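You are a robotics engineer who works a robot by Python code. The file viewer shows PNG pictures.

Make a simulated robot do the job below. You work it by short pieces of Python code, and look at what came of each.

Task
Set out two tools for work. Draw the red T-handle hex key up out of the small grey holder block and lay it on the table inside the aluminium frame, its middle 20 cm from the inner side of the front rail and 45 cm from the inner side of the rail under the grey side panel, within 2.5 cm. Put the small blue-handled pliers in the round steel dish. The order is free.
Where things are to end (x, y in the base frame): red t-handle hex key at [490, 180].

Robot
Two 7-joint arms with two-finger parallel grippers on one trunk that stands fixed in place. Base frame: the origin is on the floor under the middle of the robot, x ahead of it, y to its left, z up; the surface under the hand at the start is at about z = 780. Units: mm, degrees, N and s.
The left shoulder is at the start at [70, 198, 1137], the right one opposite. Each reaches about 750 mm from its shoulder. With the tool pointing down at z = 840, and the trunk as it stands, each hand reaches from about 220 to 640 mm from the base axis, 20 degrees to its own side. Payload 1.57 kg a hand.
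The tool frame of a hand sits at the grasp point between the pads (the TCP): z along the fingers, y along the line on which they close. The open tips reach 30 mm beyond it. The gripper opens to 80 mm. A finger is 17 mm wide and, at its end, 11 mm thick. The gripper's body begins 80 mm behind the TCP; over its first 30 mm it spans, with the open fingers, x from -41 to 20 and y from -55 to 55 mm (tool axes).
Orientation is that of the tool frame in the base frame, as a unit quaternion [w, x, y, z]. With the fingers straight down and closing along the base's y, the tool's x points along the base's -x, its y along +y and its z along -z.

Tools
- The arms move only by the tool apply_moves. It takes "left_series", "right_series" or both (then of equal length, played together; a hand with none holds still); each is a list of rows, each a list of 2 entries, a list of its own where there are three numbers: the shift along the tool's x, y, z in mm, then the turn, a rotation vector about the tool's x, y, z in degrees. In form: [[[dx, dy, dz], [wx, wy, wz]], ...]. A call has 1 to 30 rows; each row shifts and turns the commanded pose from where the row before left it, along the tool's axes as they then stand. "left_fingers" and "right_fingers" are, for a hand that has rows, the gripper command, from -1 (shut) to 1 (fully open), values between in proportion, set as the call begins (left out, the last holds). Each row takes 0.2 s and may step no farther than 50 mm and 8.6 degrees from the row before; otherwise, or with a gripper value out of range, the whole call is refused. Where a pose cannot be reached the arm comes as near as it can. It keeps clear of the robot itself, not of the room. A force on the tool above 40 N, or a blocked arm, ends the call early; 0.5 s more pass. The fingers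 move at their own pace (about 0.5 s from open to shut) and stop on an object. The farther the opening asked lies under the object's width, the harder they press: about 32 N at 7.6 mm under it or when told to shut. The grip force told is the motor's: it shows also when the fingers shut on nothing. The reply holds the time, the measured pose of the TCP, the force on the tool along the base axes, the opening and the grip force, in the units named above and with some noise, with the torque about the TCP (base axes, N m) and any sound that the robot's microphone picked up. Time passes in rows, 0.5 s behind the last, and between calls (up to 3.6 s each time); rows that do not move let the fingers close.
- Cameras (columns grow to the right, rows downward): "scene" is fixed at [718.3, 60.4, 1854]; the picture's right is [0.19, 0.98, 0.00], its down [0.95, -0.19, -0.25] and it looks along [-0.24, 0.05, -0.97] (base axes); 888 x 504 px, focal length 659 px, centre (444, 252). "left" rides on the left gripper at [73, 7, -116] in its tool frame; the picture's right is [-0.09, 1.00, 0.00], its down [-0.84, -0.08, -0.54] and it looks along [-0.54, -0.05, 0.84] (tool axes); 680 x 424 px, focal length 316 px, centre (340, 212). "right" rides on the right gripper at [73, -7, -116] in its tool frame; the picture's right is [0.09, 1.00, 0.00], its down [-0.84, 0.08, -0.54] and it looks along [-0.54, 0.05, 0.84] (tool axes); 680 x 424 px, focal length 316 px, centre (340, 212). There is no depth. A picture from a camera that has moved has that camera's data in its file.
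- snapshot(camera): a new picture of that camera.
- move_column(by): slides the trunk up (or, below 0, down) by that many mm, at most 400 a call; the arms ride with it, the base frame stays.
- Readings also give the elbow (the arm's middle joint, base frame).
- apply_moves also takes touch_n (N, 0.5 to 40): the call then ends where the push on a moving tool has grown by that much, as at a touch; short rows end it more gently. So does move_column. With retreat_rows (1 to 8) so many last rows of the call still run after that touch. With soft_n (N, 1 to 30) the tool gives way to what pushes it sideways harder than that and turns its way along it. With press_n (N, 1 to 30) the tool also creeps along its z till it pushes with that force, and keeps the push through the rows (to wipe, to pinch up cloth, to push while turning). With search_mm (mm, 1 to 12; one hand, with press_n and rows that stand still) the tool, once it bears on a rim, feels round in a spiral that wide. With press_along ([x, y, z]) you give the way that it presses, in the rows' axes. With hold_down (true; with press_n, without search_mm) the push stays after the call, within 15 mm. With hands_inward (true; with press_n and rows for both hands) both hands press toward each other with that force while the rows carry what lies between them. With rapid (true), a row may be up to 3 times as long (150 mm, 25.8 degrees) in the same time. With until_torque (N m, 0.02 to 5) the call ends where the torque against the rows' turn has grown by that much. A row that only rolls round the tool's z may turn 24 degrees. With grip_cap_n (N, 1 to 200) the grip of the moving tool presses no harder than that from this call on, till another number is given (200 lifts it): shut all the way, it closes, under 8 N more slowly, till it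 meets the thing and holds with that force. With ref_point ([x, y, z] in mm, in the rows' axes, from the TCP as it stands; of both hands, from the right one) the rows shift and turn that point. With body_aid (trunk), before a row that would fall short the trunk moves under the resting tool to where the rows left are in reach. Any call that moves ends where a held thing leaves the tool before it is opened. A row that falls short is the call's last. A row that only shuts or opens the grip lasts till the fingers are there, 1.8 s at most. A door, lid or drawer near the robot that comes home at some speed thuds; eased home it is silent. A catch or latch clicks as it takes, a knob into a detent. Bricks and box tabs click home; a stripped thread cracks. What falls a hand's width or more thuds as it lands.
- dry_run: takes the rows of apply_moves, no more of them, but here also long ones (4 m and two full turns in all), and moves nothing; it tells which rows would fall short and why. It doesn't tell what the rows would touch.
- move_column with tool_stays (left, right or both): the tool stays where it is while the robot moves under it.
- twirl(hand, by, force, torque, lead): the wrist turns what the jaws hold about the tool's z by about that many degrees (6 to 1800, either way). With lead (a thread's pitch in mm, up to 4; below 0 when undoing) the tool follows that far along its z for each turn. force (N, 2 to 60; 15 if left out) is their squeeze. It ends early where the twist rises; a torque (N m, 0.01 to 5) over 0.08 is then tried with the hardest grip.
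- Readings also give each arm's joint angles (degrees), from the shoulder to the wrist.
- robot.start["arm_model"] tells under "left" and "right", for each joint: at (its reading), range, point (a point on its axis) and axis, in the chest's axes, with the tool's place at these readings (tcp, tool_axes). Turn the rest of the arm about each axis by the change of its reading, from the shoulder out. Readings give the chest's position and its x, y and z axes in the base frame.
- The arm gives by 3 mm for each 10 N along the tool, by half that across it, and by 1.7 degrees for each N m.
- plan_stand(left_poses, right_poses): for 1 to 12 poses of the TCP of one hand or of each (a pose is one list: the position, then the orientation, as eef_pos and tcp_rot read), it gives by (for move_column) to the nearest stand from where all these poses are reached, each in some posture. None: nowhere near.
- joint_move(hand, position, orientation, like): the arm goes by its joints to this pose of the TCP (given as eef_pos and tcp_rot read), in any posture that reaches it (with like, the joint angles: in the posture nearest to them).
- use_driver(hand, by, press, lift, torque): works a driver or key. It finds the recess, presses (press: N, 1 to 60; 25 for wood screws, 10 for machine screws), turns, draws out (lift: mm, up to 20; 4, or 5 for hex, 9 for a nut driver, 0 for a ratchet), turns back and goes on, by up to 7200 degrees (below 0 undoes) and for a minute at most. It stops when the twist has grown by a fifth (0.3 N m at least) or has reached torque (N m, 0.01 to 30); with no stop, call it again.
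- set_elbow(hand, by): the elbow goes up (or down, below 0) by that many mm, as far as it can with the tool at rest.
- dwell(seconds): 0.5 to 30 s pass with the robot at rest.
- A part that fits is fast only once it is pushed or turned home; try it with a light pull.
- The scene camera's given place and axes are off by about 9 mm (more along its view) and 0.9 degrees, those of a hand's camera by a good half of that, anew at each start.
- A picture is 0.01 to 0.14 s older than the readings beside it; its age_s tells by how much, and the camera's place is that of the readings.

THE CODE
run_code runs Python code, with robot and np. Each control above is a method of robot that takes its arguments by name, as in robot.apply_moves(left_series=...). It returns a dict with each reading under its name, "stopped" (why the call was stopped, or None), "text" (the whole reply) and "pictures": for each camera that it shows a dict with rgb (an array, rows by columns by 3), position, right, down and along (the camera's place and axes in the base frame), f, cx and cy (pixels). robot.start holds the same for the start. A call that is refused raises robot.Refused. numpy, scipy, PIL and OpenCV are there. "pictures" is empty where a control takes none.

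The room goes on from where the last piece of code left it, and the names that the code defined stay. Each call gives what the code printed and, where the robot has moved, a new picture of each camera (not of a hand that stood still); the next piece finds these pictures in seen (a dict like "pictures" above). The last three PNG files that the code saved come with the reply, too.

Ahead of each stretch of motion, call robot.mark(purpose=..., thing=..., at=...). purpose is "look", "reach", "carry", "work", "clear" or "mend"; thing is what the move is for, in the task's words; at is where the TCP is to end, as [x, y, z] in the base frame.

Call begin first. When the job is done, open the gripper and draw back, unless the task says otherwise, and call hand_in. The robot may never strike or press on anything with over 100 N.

Request:
begin()

```text
The code runs in /workdir/runs/start0.
clock: 0.0
left_eef_pos: [476.7, 255.9, 1061.6]
left_tcp_rot: [-0.001, 0.0, 1.0, -0.001]
left_contact_force: [0.1, -0.5, 0.8]
left_wrist_torque: [-0.01, 0.01, -0.01]
left_width: 79.9
left_finger_force: 0.1
left_joint angles: [90.0, 54.0, -64.2, 100.4, 94.9, -115.2, 47.5]
left_elbow: [237.7, 385.3, 1149.2]
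right_eef_pos: [507.7, -183.7, 1013.5]
right_tcp_rot: [-0.001, 0.001, 1.0, 0.0]
right_contact_force: [0.4, -1.0, 0.3]
right_wrist_torque: [0.0, 0.01, 0.0]
right_width: 79.9
right_finger_force: 0.0
right_joint angles: [77.9, 38.7, -57.5, 95.3, 82.0, -115.3, 52.0]
right_elbow: [279.6, -335.9, 1109.1]
trunk travel left (down, up): [-710.0, 230.0]
chest position: [3.3, -0.4, 1136.9]
chest axes: [[1.0, -0.0002, -0.003], [0.0002, 1.0, -0.0003], [0.003, 0.0003, 1.0]]
at 0 s; pictures: scene, right, left
```

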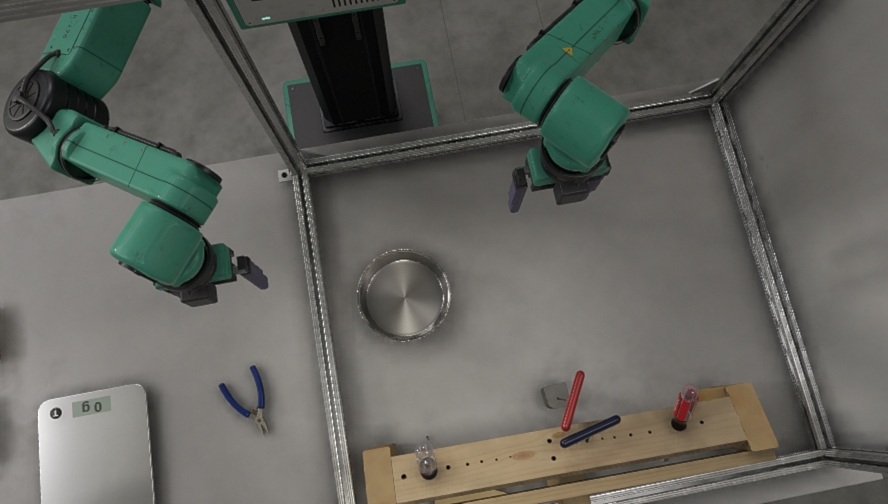

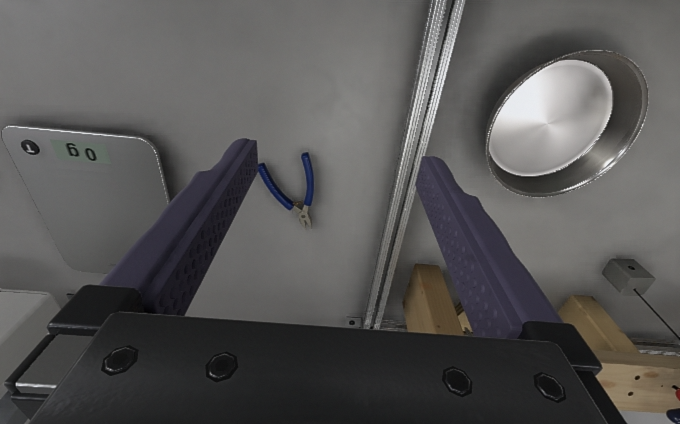

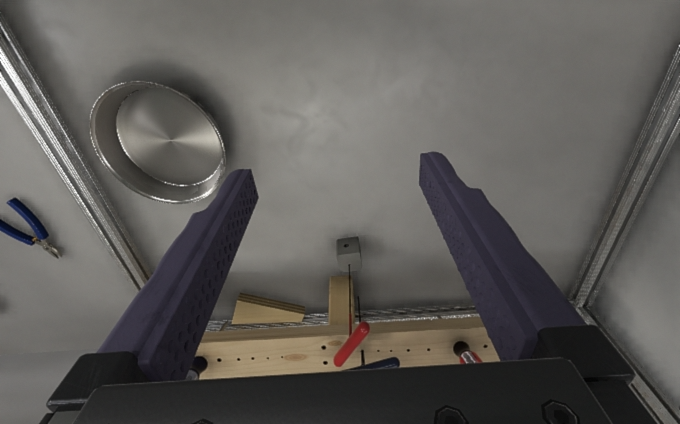

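```python
from PIL import Image
import cv2, json
S=robot.start
print(S.keys())
for k,v in S['pictures'].items():
    print(k,{a:(b if a!='rgb' else b.shape) for a,b in v.items()})
print(S['arm_model'])
def crop(p,box,sc,name):
    im=Image.fromarray(np.asarray(p['rgb']).astype(np.uint8)).crop(box)
    im=im.resize((im.width*sc,im.height*sc),Image.BICUBIC); im.save(name)
P0=S['pictures']
crop(P0['scene'],(0,0,888,504),2,'a.png')
crop(P0['left'],(0,0,680,424),2,'b.png')
crop(P0['right'],(0,0,680,424),2,'c.png')
```

```text
dict_keys(['stopped', 'text', 'clock', 'left_eef_pos', 'left_tcp_rot', 'left_contact_force', 'left_wrist_torque', 'left_width', 'left_finger_force', 'left_joint angles', 'left_elbow', 'right_eef_pos', 'right_tcp_rot', 'right_contact_force', 'right_wrist_torque', 'right_width', 'right_finger_force', 'right_joint angles', 'right_elbow', 'trunk travel left (down, up)', 'chest position', 'chest axes', 'pictures', 'arm_model'])
scene {'position': array([ 718.3,   60.4, 1854. ]), 'right': array([0.1947, 0.9809, 0.    ]), 'down': array([ 0.9498, -0.1885, -0.2496]), 'along': array([-0.2448,  0.0486, -0.9683]), 'f': 658.9, 'cx': 444.0, 'cy': 252.0, 'age_s': 0.095, 'rgb': (504, 888, 3)}
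right {'position': array([ 435.7, -191.3, 1131.3]), 'right': array([-0.0949,  0.9955, -0.0013]), 'down': array([0.8369, 0.0806, 0.5415]), 'along': array([ 0.5391,  0.0503, -0.8407]), 'f': 315.7, 'cx': 340.0, 'cy': 212.0, 'age_s': 0.105, 'rgb': (424, 680, 3)}
left {'position': array([ 404.6,  260.3, 1175.1]), 'right': array([9.260e-02, 9.957e-01, 9.000e-04]), 'down': array([ 0.837 , -0.0783,  0.5415]), 'along': array([ 0.5393, -0.0494, -0.8406]), 'f': 315.7, 'cx': 340.0, 'cy': 212.0, 'age_s': 0.105, 'rgb': (424, 680, 3)}
{'left': {'at': [89.98, 54.02, -64.24, 100.37, 94.88, -115.23, 47.46], 'range': [[-66.0, 170.0], [-23.0, 147.0], [-147.0, 147.0], [2.0, 144.0], [-164.0, 164.0], [-115.0, 115.0], [-172.0, 172.0]], 'point': [[66.6, 133.2, 0.5], [66.6, 198.0, 0.6], [110.6, 258.7, 0.7], [233.6, 385.5, 13.1], [308.9, 344.2, 54.5], [469.5, 253.8, 137.9], [469.8, 253.8, 82.9]], 'axis': [[0.0, -1.0, -0.0003], [-0.0027, -0.0003, 1.0], [-0.5876, -0.8092, -0.0018], [0.354, -0.2551, -0.8998], [-0.6099, 0.6664, -0.4289], [-0.7365, -0.6764, -0.0035], [-0.0046, -0.0002, 1.0]], 'slides': [False, False, False, False, False, False, False], 'tcp': [470.5, 253.8, -72.1], 'tool_axes': [[-1.0, -0.0004, -0.0046], [-0.0004, 1.0, 0.0002], [0.0046, 0.0002, -1.0]]}, 'right': {'at': [77.95, 38.71, -57.53, 95.32, 82.0, -115.29, 52.04], 'range': [[-66.0, 170.0], [-23.0, 147.0], [-147.0, 147.0], [2.0, 144.0], [-164.0, 164.0], [-115.0, 115.0], [-172.0, 172.0]], 'point': [[66.6, -133.9, 0.5], [66.6, -198.7, 0.5], [123.8, -245.6, -11.6], [274.8, -336.6, -28.1], [348.0, -287.2, 7.7], [500.6, -184.1, 91.3], [500.9, -184.1, 36.3]], 'axis': [[0.0, -1.0, -0.0003], [-0.2059, 0.0003, -0.9786], [0.7636, -0.6254, -0.1608], [-0.1548, -0.4191, 0.8946], [0.5534, 0.7133, 0.43], [0.7888, -0.6146, 0.0043], [0.0052, -0.0002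, -1.0]], 'slides': [False, False, False, False, False, False, False], 'tcp': [501.7, -184.2, -118.7], 'tool_axes': [[-1.0, -0.0007, -0.0052], [-0.0007, 1.0, -0.0002], [0.0052, -0.0002, -1.0]]}}
at 0 s; pictures: a.png, b.png, c.png
```

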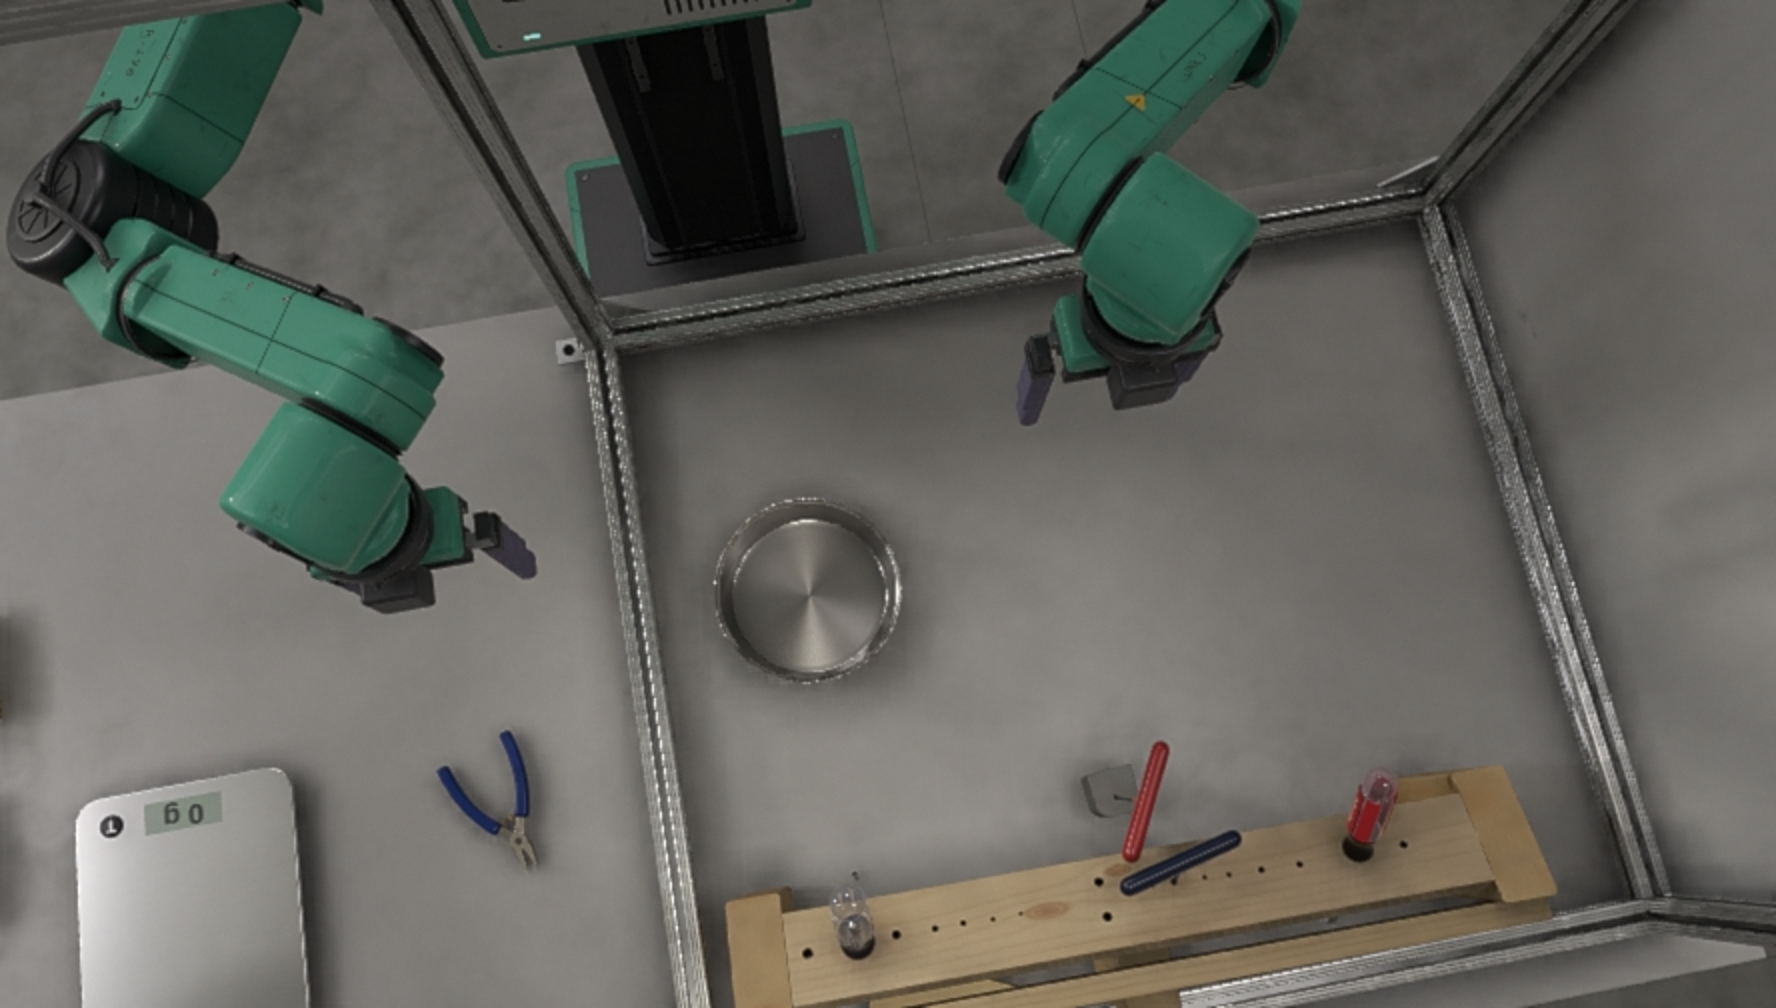

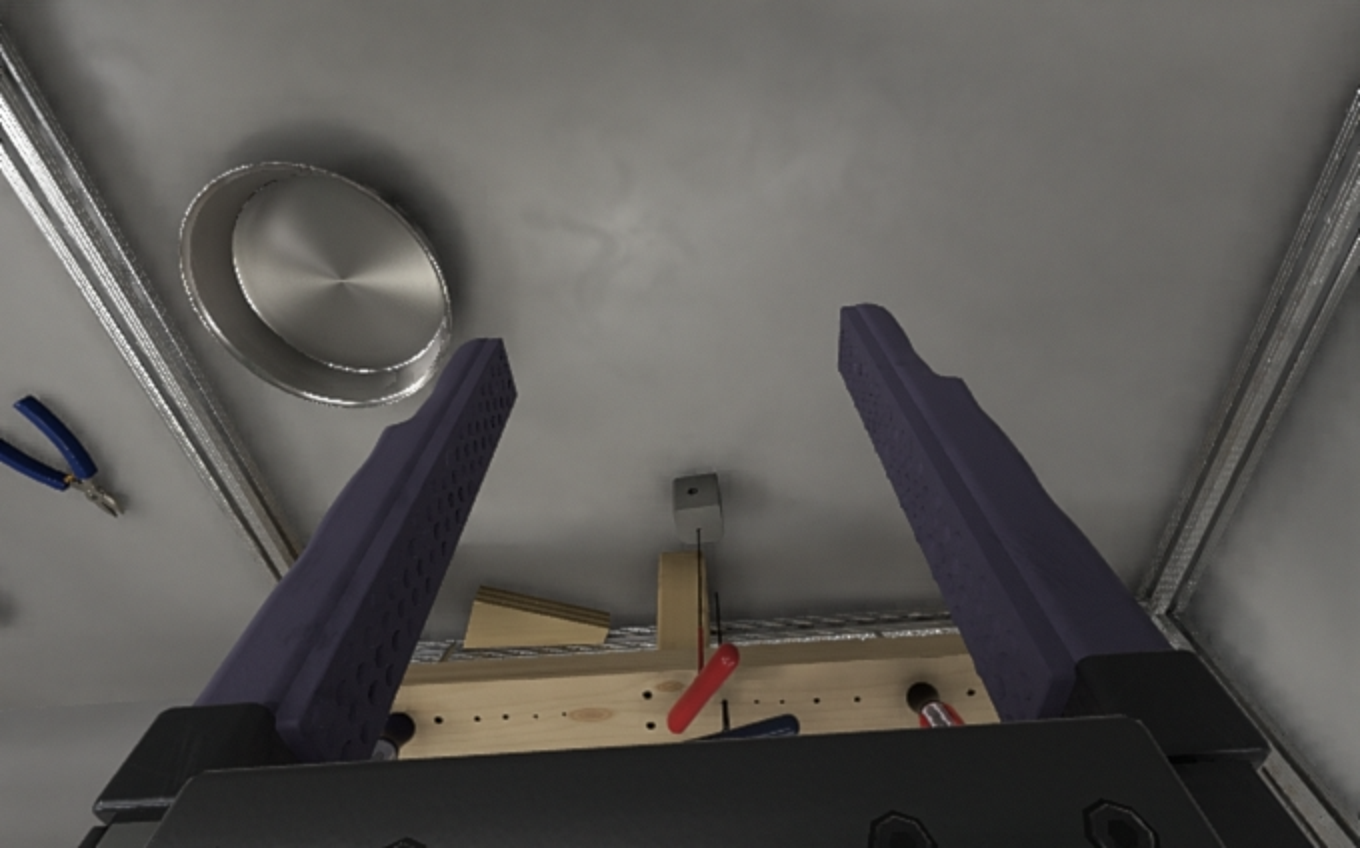

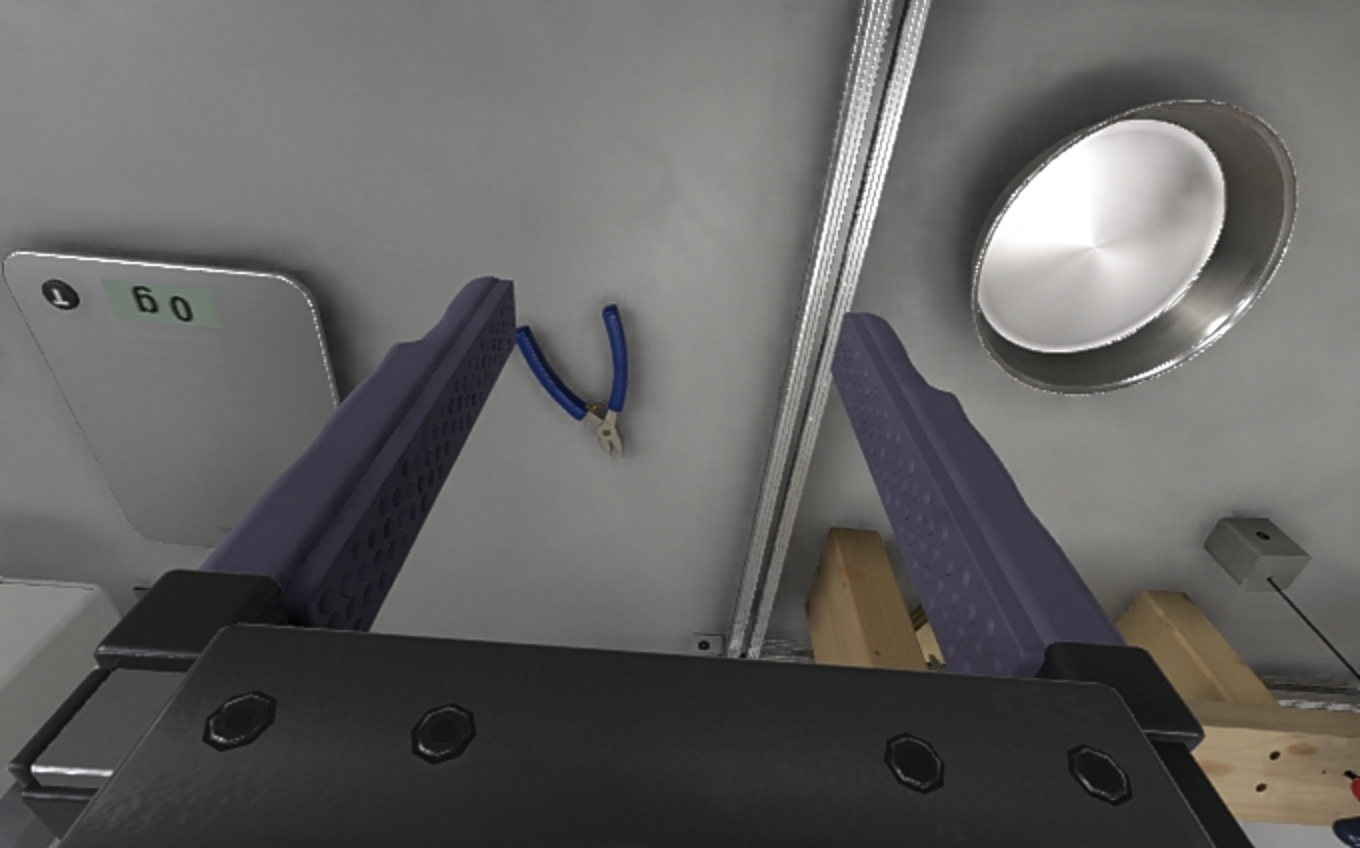

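```python
def gridcrop(p,box,sc,name,step=10):
    from PIL import ImageDraw
    im=Image.fromarray(np.asarray(p['rgb']).astype(np.uint8)).crop(box)
    im=im.resize((im.width*sc,im.height*sc),Image.BICUBIC)
    d=ImageDraw.Draw(im)
    for x in range((box[0]//step+1)*step,box[2],step):
        d.line([((x-box[0])*sc,0),((x-box[0])*sc,8)],fill='yellow'); d.text(((x-box[0])*sc+1,8),str(x),fill='yellow')
    for y in range((box[1]//step+1)*step,box[3],step):
        d.line([(0,(y-box[1])*sc),(8,(y-box[1])*sc)],fill='yellow'); d.text((10,(y-box[1])*sc-5),str(y),fill='yellow')
    if name: im.save(name)
    return im
gridcrop(P0['scene'],(520,355,640,465),8,'a.png')
gridcrop(P0['left'],(300,225,420,385),6,'b.png')
gridcrop(P0['right'],(570,240,680,424),6,'c.png')
def ray(p,uv):
    d=np.array(p['along'])+np.array(p['right'])*(uv[0]-p['cx'])/p['f']+np.array(p['down'])*(uv[1]-p['cy'])/p['f']
    return np.array(p['position'],float),d/np.linalg.norm(d)
def onz(p,uv,z):
    o,d=ray(p,uv); return o+d*(z-o[2])/d[2]
def tri(*obs):
    A=np.zeros((3,3));b=np.zeros(3);rs=[ray(p,uv) for p,uv in obs]
    for o,d in rs:
        M=np.eye(3)-np.outer(d,d);A+=M;b+=M@o
    x=np.linalg.solve(A,b)
    return x.round(1),[round(float(np.linalg.norm(np.cross(x-o,d))),1) for o,d in rs]
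def proj(p,X):
    v=np.array(X,float)-p['position'];z=v@p['along']
    return np.stack([p['cx']+p['f']*(v@p['right'])/z,p['cy']+p['f']*(v@p['down'])/z],-1)
sc,L,R=P0['scene'],P0['left'],P0['right']
print('dish c',tri((sc,(405.5,298.5)),(L,(171,141)),(R,(547.5,124))))
print('pl tip',tri((sc,(267,433)),(L,(60,257)),(R,(308.5,228))))
print('pl h',tri((sc,(253,366)),(L,(10.5,200)),(R,(305,153))))
for n,uv in dict(fr_in=(310,176),fl_in=(710,109),br=(352,500),bl=(816,448),post=(300,165)).items():
    print(n,onz(sc,uv,780),onz(sc,uv,800))
```

```text
dish c (array([518.6,  38.1, 799. ]), [2.9, 4.1, 1.5])
pl tip (array([ 684.4, -209.7,  795.1]), [3.7, 6.5, 3.5])
pl h (array([ 578.6, -217.9,  796.9]), [3.9, 6.5, 3.1])
fr_in [267.95709315 -87.22921571 780.        ] [276.34336702 -84.4800683  800.        ]
fl_in [280.85096384 630.81076277 780.        ] [288.99712839 620.18858842 800.        ]
br [ 804.75121436 -100.67116645  780.        ] [803.1413221  -97.67170339 800.        ]
bl [870.41054341 623.20363855 780.        ] [867.57794484 612.72312386 800.        ]
post [ 244.35084345 -101.36728275  780.        ] [253.17671229 -98.35485663 800.        ]
at 0 s; pictures: a.png, b.png, c.png
```

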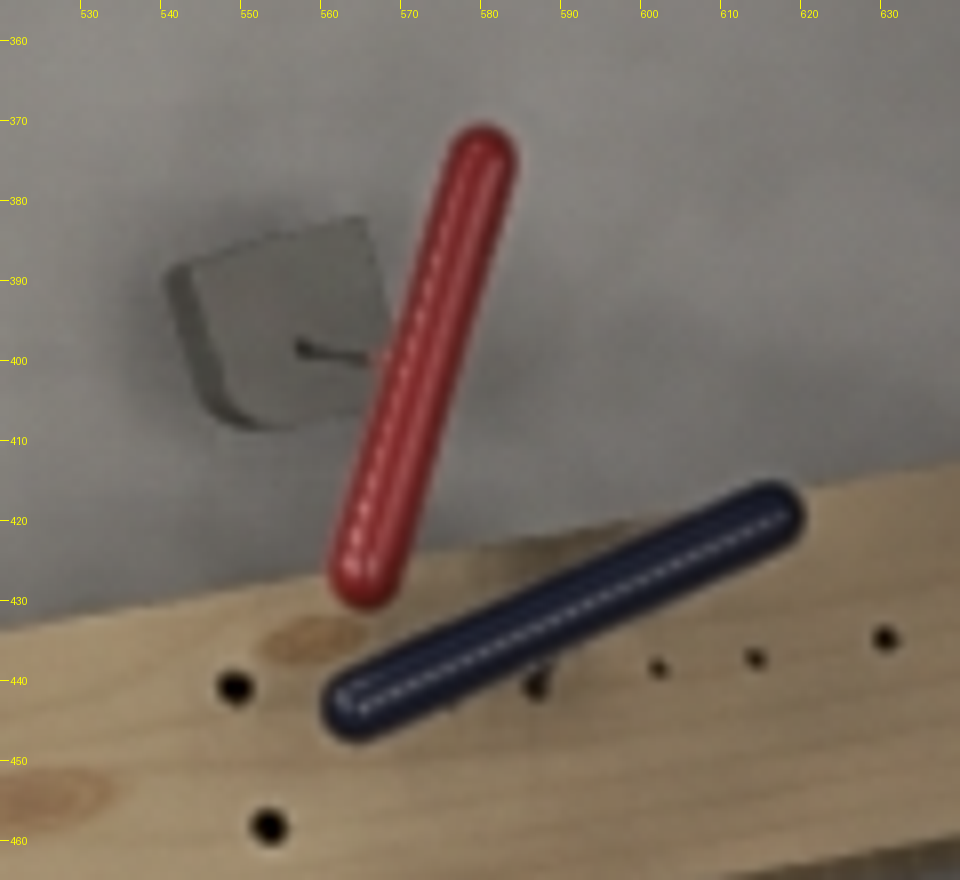

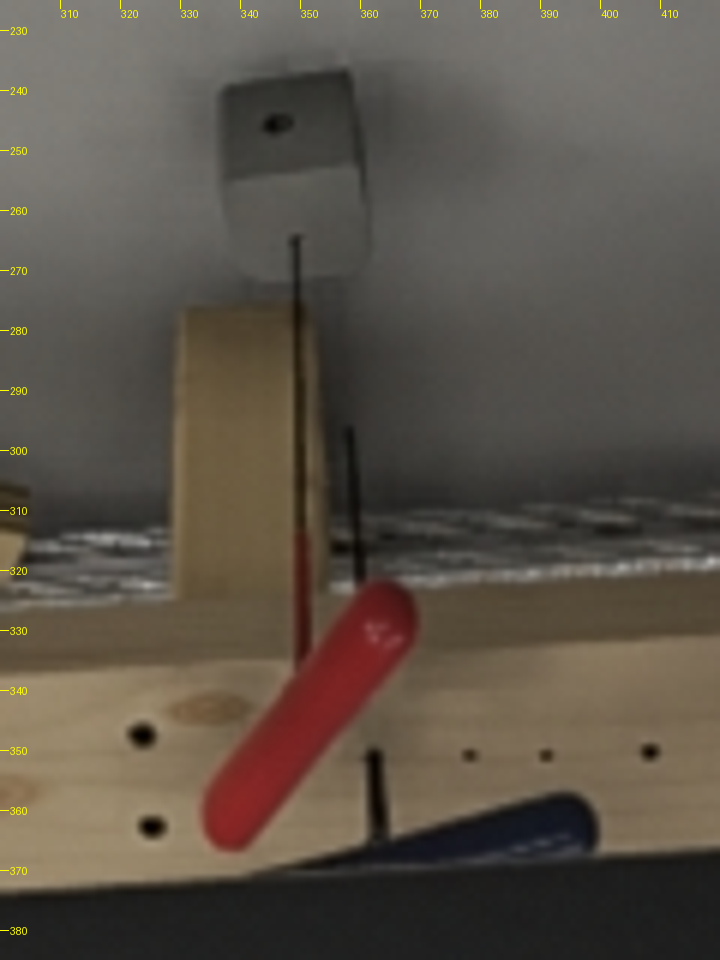

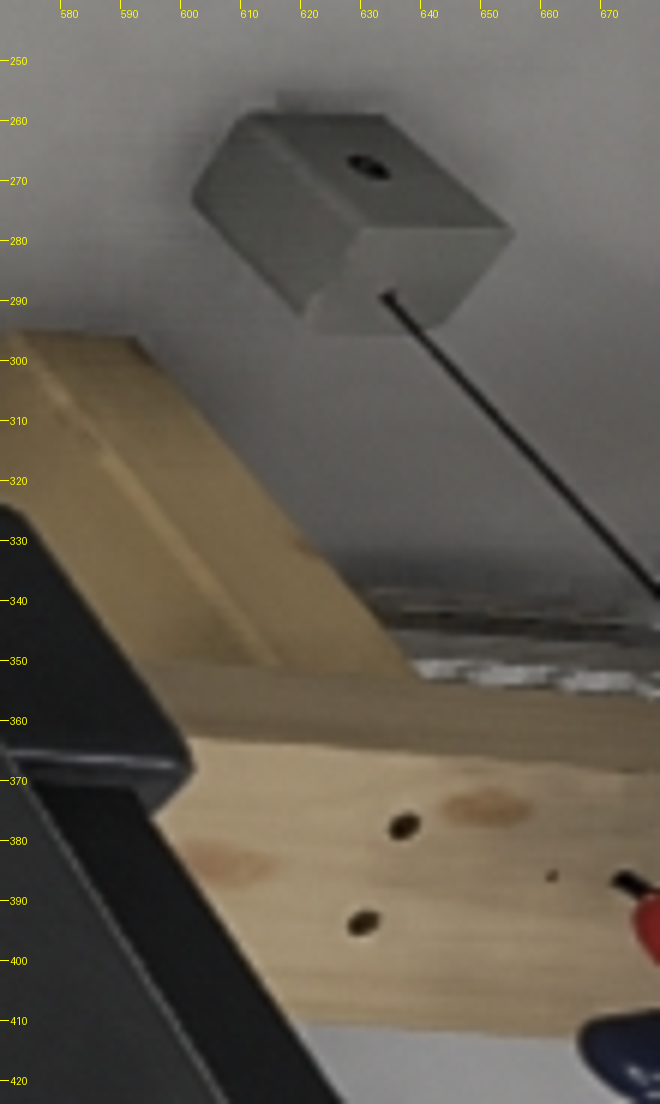

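```python
def mosaic(ims,name):
    W=sum(i.width for i in ims);H=max(i.height for i in ims)
    m=Image.new('RGB',(W,H));x=0
    for i in ims: m.paste(i,(x,0));x+=i.width
    m.save(name)
mosaic([gridcrop(sc,(205,355,285,445),8,None),gridcrop(R,(250,145,325,235),8,None),gridcrop(L,(0,185,70,275),8,None)],'a.png')
mosaic([gridcrop(sc,(350,240,460,350),5,None),gridcrop(R,(480,40,655,205),4,None),gridcrop(L,(85,70,235,210),4,None)],'b.png')
mosaic([gridcrop(sc,(225,245,285,305),10,None),gridcrop(sc,(490,160,550,220),10,None),gridcrop(sc,(265,130,335,200),8,None)],'c.png')
```

```text
at 0 s; pictures: a.png, b.png, c.png
```

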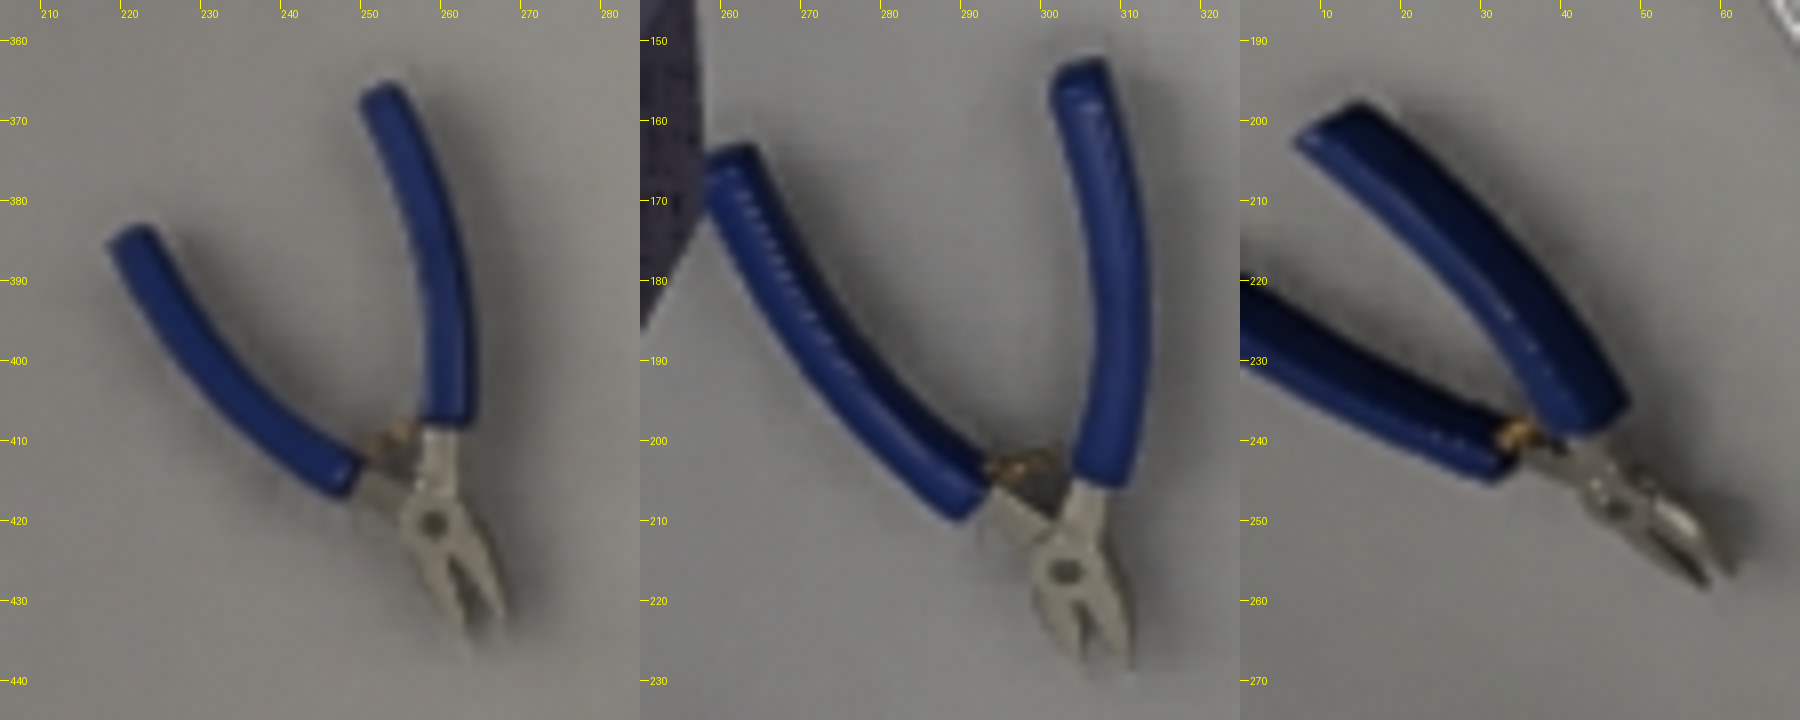

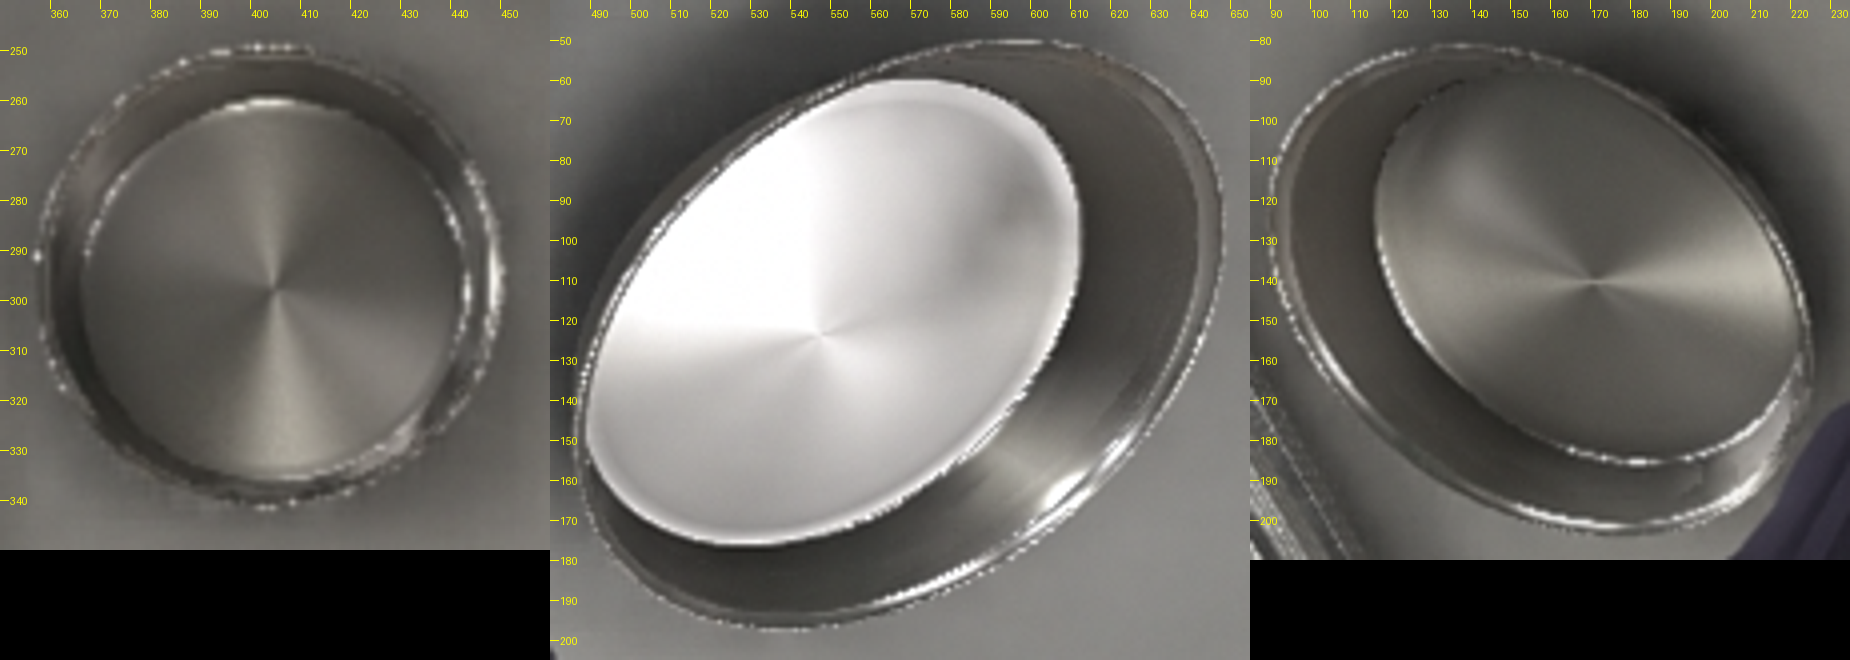

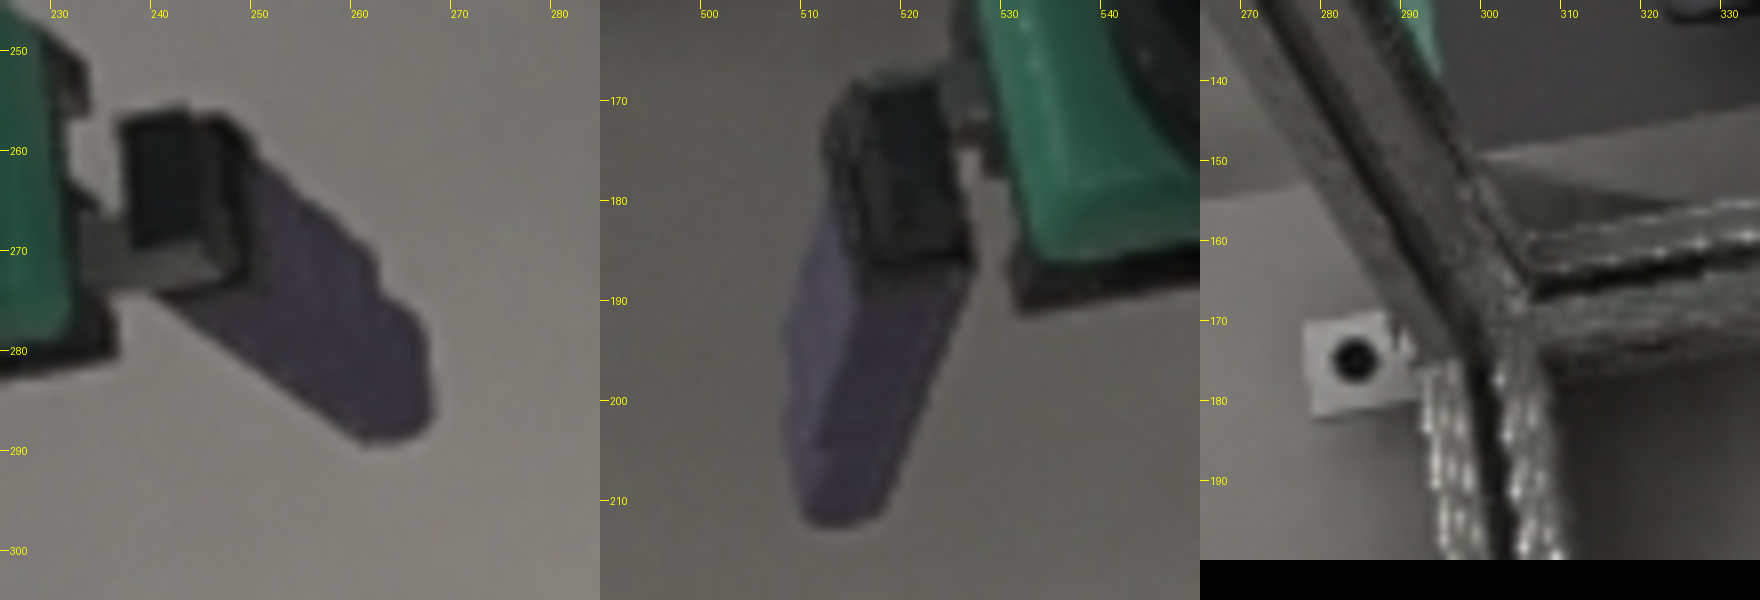

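```python
from scipy.spatial.transform import Rotation as Rot
from scipy.optimize import least_squares
def Rq(q): return Rot.from_quat([q[1],q[2],q[3],q[0]]).as_matrix()
def qR(Rm):
    q=Rot.from_matrix(Rm).as_quat(); return [q[3],q[0],q[1],q[2]]
def corr(p,e):
    A=np.stack([p['right'],p['down'],p['along']],1)
    B=A@Rot.from_rotvec(np.radians(e[3:])).as_matrix()
    q=dict(p);q['position']=np.array(p['position'])+A@e[:3];q['right'],q['down'],q['along']=B.T
    return q
OBS=[]
def ob(name,**k):
    for c,uv in k.items(): OBS.append((name,c,P0[c],uv,0.5))
ob('dish',scene=(405,298),right=(547.5,123.5),left=(171.3,140.3))
ob('pivot',scene=(259.3,420.3),right=(303.3,216.4),left=(47.2,248.6))
ob('bhole',scene=(558,398.5),left=(349.2,264.5),right=(634.5,289.5))
ob('h1',scene=(549.4,441),left=(323.7,347.5),right=(637.3,377.7))
ob('h2',scene=(553.6,458.4),left=(325.3,362.8),right=(630.5,393.7))
ob('hblue',scene=(587,440.7),left=(362.3,350.8),right=(673.8,386.8))
ob('h3',scene=(602.2,438.5),left=(378.3,350.8))
ob('h4',scene=(614.4,437.3),left=(391,350.8))
ob('h5',scene=(630.6,434.8),left=(408.3,350.3))
ob('bside',left=(346.2,245.5),right=(631.3,267.7))
ob('redA',scene=(580.4,374.8),left=(363.8,327.5))
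ob('redB',scene=(565.7,426.7),left=(338.6,361.3))
ob('blueA',scene=(616.2,419.4),left=(394,363))
ob('blueB',scene=(564.5,443.4),right=(674,416))
ob('bcorner',scene=(565.3,381.8),left=(360,252.3),right=(655.7,278.5))
KNOWN=[('scene',sc,(264,289),np.array([507.7+7,-183.7+45,983.5]),1.5),('scene',sc,(514,212.5),np.array([476.7+7,255.9-45,1031.6]),1.5)]
def BA(verbose=True):
    global E,PT
    names=sorted({o[0] for o in OBS}); cams=['scene','left','right']
    X0=[tri(*[(o[2],o[3]) for o in OBS if o[0]==n])[0] for n in names]
    sig=np.array([4,4,8,.52,.52,.52]+[3,3,4,.3,.3,.3]*2)
    def f(v):
        e={c:v[6*i:6*i+6] for i,c in enumerate(cams)};X=v[18:].reshape(-1,3)
        r=[v[:18]/sig]
        for n,c,p,uv,s in OBS: r.append((proj(corr(p,e[c]),X[names.index(n)])-uv)/s)
        for c,p,uv,Xk,s in KNOWN: r.append((proj(corr(p,e[c]),Xk)-uv)/s)
        return np.concatenate(r)
    s=least_squares(f,np.r_[np.zeros(18),np.ravel(X0)],loss='soft_l1',f_scale=2)
    E={c:s.x[6*i:6*i+6] for i,c in enumerate(cams)};PT=dict(zip(names,s.x[18:].reshape(-1,3)))
    sd=np.sqrt(np.diag(np.linalg.inv(s.jac.T@s.jac)))
    if verbose:
        for c in cams: print(c,E[c].round(2))
        r=s.fun[18:].reshape(-1,2)
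        for i,n in enumerate(names): print(n,PT[n].round(1),sd[18+3*i:21+3*i].round(1),[round(float(np.linalg.norm(r[j])*o[4]),1) for j,o in enumerate(OBS) if o[0]==n])
        print(r[len(OBS):].round(1))
np.set_printoptions(suppress=True,linewidth=150)
BA()
for h in ('left','right'):
    Rm=Rq(S[h+'_tcp_rot']);t=np.array(S[h+'_eef_pos'])
    print(h,Rm.T@(P0[h]['position']-t))
    for pt in [(8.5,-40,30),(-8.5,-40,30),(8.5,40,30),(-8.5,40,30)]:
        print(pt,proj(P0[h],t+Rm@pt).round(1),proj(corr(P0[h],E[h]),t+Rm@pt).round(1))
mosaic([gridcrop(L,(215,155,275,215),8,None),gridcrop(L,(405,140,465,200),8,None)],'a.png')
mosaic([gridcrop(R,(215,125,275,185),8,None),gridcrop(R,(405,140,465,200),8,None)],'b.png')
```

```text
scene [ 3.25  2.79 -8.43 -0.27  0.27 -0.51]
left [ 2.9  -0.08  2.73  0.03  0.19  0.52]
right [ 0.72  2.75  3.05 -0.24 -0.05 -0.17]
bcorner [706.  265.6 818.2] [2.4 2.6 4.3] [0.1, 0.1, 0.1]
bhole [728.1 248.4 818.9] [2.5 2.5 4.3] [0.3, 0.5, 0.2]
blueA [769.1 294.6 952.5] [2.6 2.6 3.6] [0.3, 0.3]
blueB [786.  219.  956.8] [2.5 2.3 3.6] [0.1, 0.1]
bside [706.2 246.  799.4] [2.4 2.5 4.4] [0.1, 0.1]
dish [523.5  42.7 790.2] [1.8 1.7 4. ] [0.2, 0.1, 0.1]
h1 [781.7 206.3 916.5] [2.5 2.3 3.8] [0.0, 0.1, 0.1]
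h2 [804.5 205.7 924. ] [2.7 2.3 3.8] [0.1, 0.2, 0.2]
h3 [791.9 278.1 920.1] [2.7 2.6 3.9] [0.1, 0.1]
h4 [793.5 295.  920.3] [2.7 2.7 3.9] [0.1, 0.1]
h5 [794.4 317.8 920.6] [2.8 2.9 3.9] [0.1, 0.1]
hblue [790.8 257.  919.6] [2.7 2.5 3.8] [0.1, 0.2, 0.2]
pivot [ 673.2 -216.8  787.4] [2.4 2.4 4.6] [0.1, 0.1, 0.1]
redA [702.8 262.2 949.4] [2.2 2.4 3.5] [0.2, 0.2]
redB [765.9 227.5 947.5] [2.5 2.3 3.6] [0.2, 0.2]
[[0.2 1.1]
 [1.3 0.1]]
left [  72.32686415    4.17313585 -113.36414627]
(8.5, -40, 30) [262.6 169.8] [253.8 170.1]
(-8.5, -40, 30) [269.8 199.1] [261.9 199.9]
(8.5, 40, 30) [424.8 155.7] [418.6 154.3]
(-8.5, 40, 30) [423.  186.5] [417.4 185.7]
right [  72.22011156   -7.74422011 -117.65577989]
(8.5, -40, 30) [263.4 152.4] [260.8 144. ]
(-8.5, -40, 30) [264.5 182.7] [262.  175.3]
(8.5, 40, 30) [421.6 166.8] [422.2 159.3]
(-8.5, 40, 30) [414.1 195.6] [414.5 189. ]
at 0 s; pictures: a.png, b.png
```

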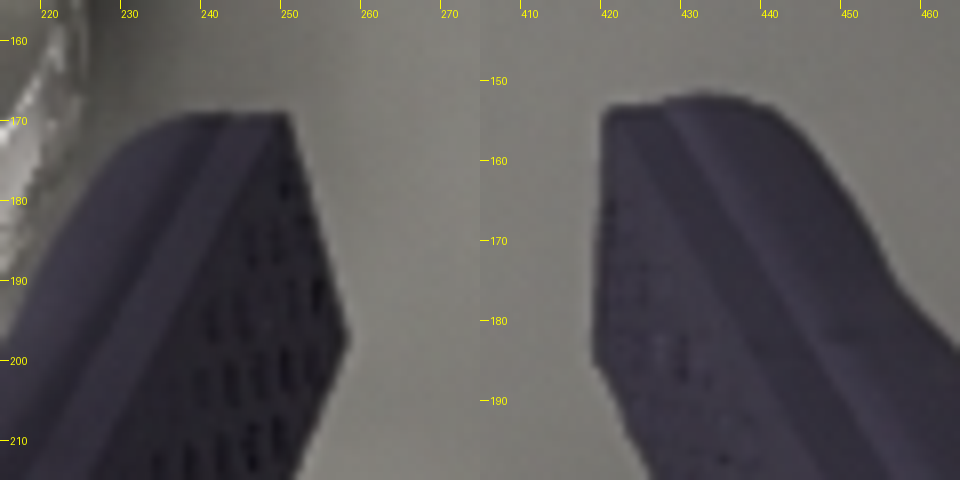

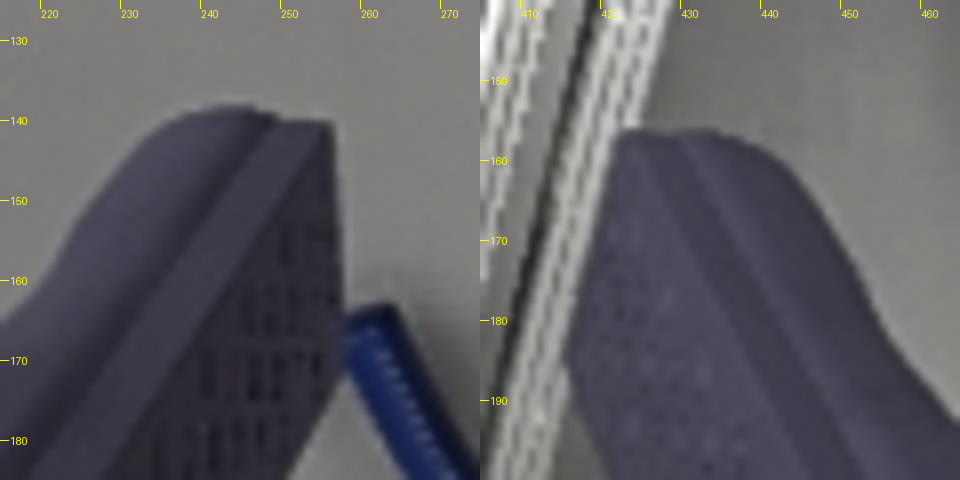

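```python
ft={'left':[(251,169),(258.7,197.5),(420.3,153.2),(419,184.5)],'right':[(256.5,140.3),(258.3,171.5),(422.3,156.2),(415.5,185)]}
for h in ft:
    Rm=Rq(S[h+'_tcp_rot']);t=np.array(S[h+'_eef_pos'])
    for pt,uv in zip([(8.5,-41,30),(-8.5,-41,30),(8.5,41,30),(-8.5,41,30)],ft[h]):
        KNOWN.append((h,P0[h],uv,t+Rm@pt,1.5))
BA()
C=lambda p,c:corr(p,E[c])
scc,Lc,Rc=C(sc,'scene'),C(L,'left'),C(R,'right')
# dish rim fit
rim=[(scc,u) for u in [(403,248.7),(357,291),(450.5,295),(403,341.7),(373.5,259.8),(362,317.5),(436,328)]]+[(Rc,u) for u in [(598,50),(648.5,97),(540,197.5),(486,143),(612,166),(520,82)]]+[(Lc,u) for u in [(138,81),(90,124),(176,203.5),(226,159),(105,166),(195,100)]]
def f(v): return [np.linalg.norm(onz(p,u,v[2])[:2]-v[:2])-v[3] for p,u in rim]
s=least_squares(f,[520,40,830,70]);print('rim',s.x.round(1),np.round(s.fun,1))
rim=[(scc,u) for u in [(404,260),(367,295),(443.5,298),(405,336)]]+[(Rc,u) for u in [(572,59.5),(612.5,100),(530,176),(489,146)]]+[(Lc,u) for u in [(116.5,122),(182,185.3)]]
s=least_squares(f,[520,40,790,70]);print('floor',s.x.round(1),np.round(s.fun,1))
for n,u in dict(hL_end=(261,165),hR_end=(305,154),hR_out=(313.7,185),hL_out=(270,191),hL_top=(291.5,207.5),hR_top=(307.3,205.3),tipL=(305.5,228),tipR=(311.3,228),piv=(303.3,216.4)).items():
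    print(n,onz(Rc,u,786).round(1))
for n,u in dict(hL_end=(221,384),hR_end=(252.5,366),tipL=(263.5,434),tipR=(268.3,432),piv=(259.3,420.3)).items():
    print(n,onz(scc,u,786).round(1))
for n,uv in dict(fr_in=(309,177),fl_in=(710,110),br=(353,500),bl=(816,448),r_out=(292.5,177),br_out=(338,500),fr_topout=(306,159)).items():
    print(n,onz(scc,uv,780).round(),onz(scc,uv,800).round(),onz(scc,uv,810).round())
mosaic([gridcrop(sc,(0,0,340,200),4,None,20)],'a.png')
mosaic([gridcrop(sc,(560,380,888,504),4,None,20)],'b.png')
mosaic([gridcrop(sc,(660,0,888,160),5,None,20)],'c.png')
```

```text
scene [ 3.21  2.57 -8.38 -0.31  0.3  -0.57]
left [ 3.26  0.43  2.93 -0.03  0.18  0.44]
right [ 1.52  4.56  3.3  -0.22 -0.03 -0.24]
bcorner [706.5 266.  819.3] [1.6 1.3 2.2] [0.1, 0.0, 0.1]
bhole [728.5 248.8 820. ] [1.7 1.3 2.2] [0.3, 0.5, 0.2]
blueA [769.4 295.1 953.2] [1.8 1.2 1.8] [0.3, 0.3]
blueB [786.3 219.5 957.6] [1.6 1.2 1.8] [0.1, 0.1]
bside [706.6 246.3 800.5] [1.7 1.4 2.3] [0.1, 0.1]
dish [524.5  43.2 791.4] [1.  0.9 1.6] [0.2, 0.0, 0.1]
h1 [782.1 206.8 917.4] [1.6 1.1 1.9] [0.1, 0.2, 0.1]
h2 [804.8 206.3 924.9] [1.7 1.2 1.9] [0.1, 0.2, 0.2]
h3 [792.1 278.6 920.9] [1.8 1.3 2. ] [0.1, 0.1]
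h4 [793.7 295.4 921.1] [1.9 1.3 2.1] [0.1, 0.1]
h5 [794.6 318.2 921.4] [1.9 1.4 2.1] [0.1, 0.1]
hblue [791.1 257.5 920.4] [1.8 1.2 2. ] [0.1, 0.2, 0.2]
pivot [ 674.1 -215.7  788.9] [1.7 1.2 2.5] [0.1, 0.1, 0.1]
redA [703.1 262.6 950.2] [1.5 1.  1.7] [0.2, 0.2]
redB [766.2 228.  948.3] [1.7 1.1 1.8] [0.2, 0.2]
[[-0.1  0.8]
 [ 1.2 -0. ]
 [-0.  -0.2]
 [ 0.3  0.8]
 [-0.1 -0.3]
 [-0.1 -0.2]
 [ 0.3 -0.2]
 [ 0.   0. ]
 [ 0.2 -0.1]
 [-0.4  0.6]]
rim [524.2  43.1 820.7  75.4] [ 0.3  0.1 -0.7  0.1  0.5  0.3 -0.8 -1.5 -0.1  0.5  0.2  0.1 -0.4 -0.8 -0.2 -0.6  0.1  0.6  2.2]
floor [524.2  43.5 792.5  63. ] [ 0.5 -0.3  0.2  0.2 -0.2 -0.5 -0.2 -0.2  0.3  0.2]
hL_end [ 607.3 -268.7  786. ]
hR_end [ 588.2 -217.1  786. ]
hR_out [ 627.9 -204.8  786. ]
hL_out [ 641.9 -258.8  786. ]
hL_top [ 663.6 -231.6  786. ]
hR_top [ 658.2 -211.5  786. ]
tipL [ 694.5 -212.4  786. ]
tipR [ 693.7 -204.6  786. ]
piv [ 676. -216.  786.]
hL_end [ 606.6 -269.7  786. ]
hR_end [ 587.6 -217.   786. ]
tipL [ 695.9 -212.4  786. ]
tipR [ 694.3 -204.7  786. ]
piv [ 674.  -216.4  786. ]
fr_in [282. -84. 780.] [290. -82. 800.] [294. -80. 810.]
fl_in [287. 640. 780.] [295. 629. 800.] [299. 624. 810.]
br [819. -90. 780.] [818. -87. 800.] [817. -86. 810.]
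bl [880. 640. 780.] [877. 629. 800.] [875. 624. 810.]
r_out [ 276. -112.  780.] [ 285. -109.  800.] [ 289. -108.  810.]
br_out [ 815. -113.  780.] [ 813. -110.  800.] [ 812. -108.  810.]
fr_topout [247. -85. 780.] [256. -82. 800.] [261. -81. 810.]
at 0 s; pictures: a.png, b.png, c.png
```

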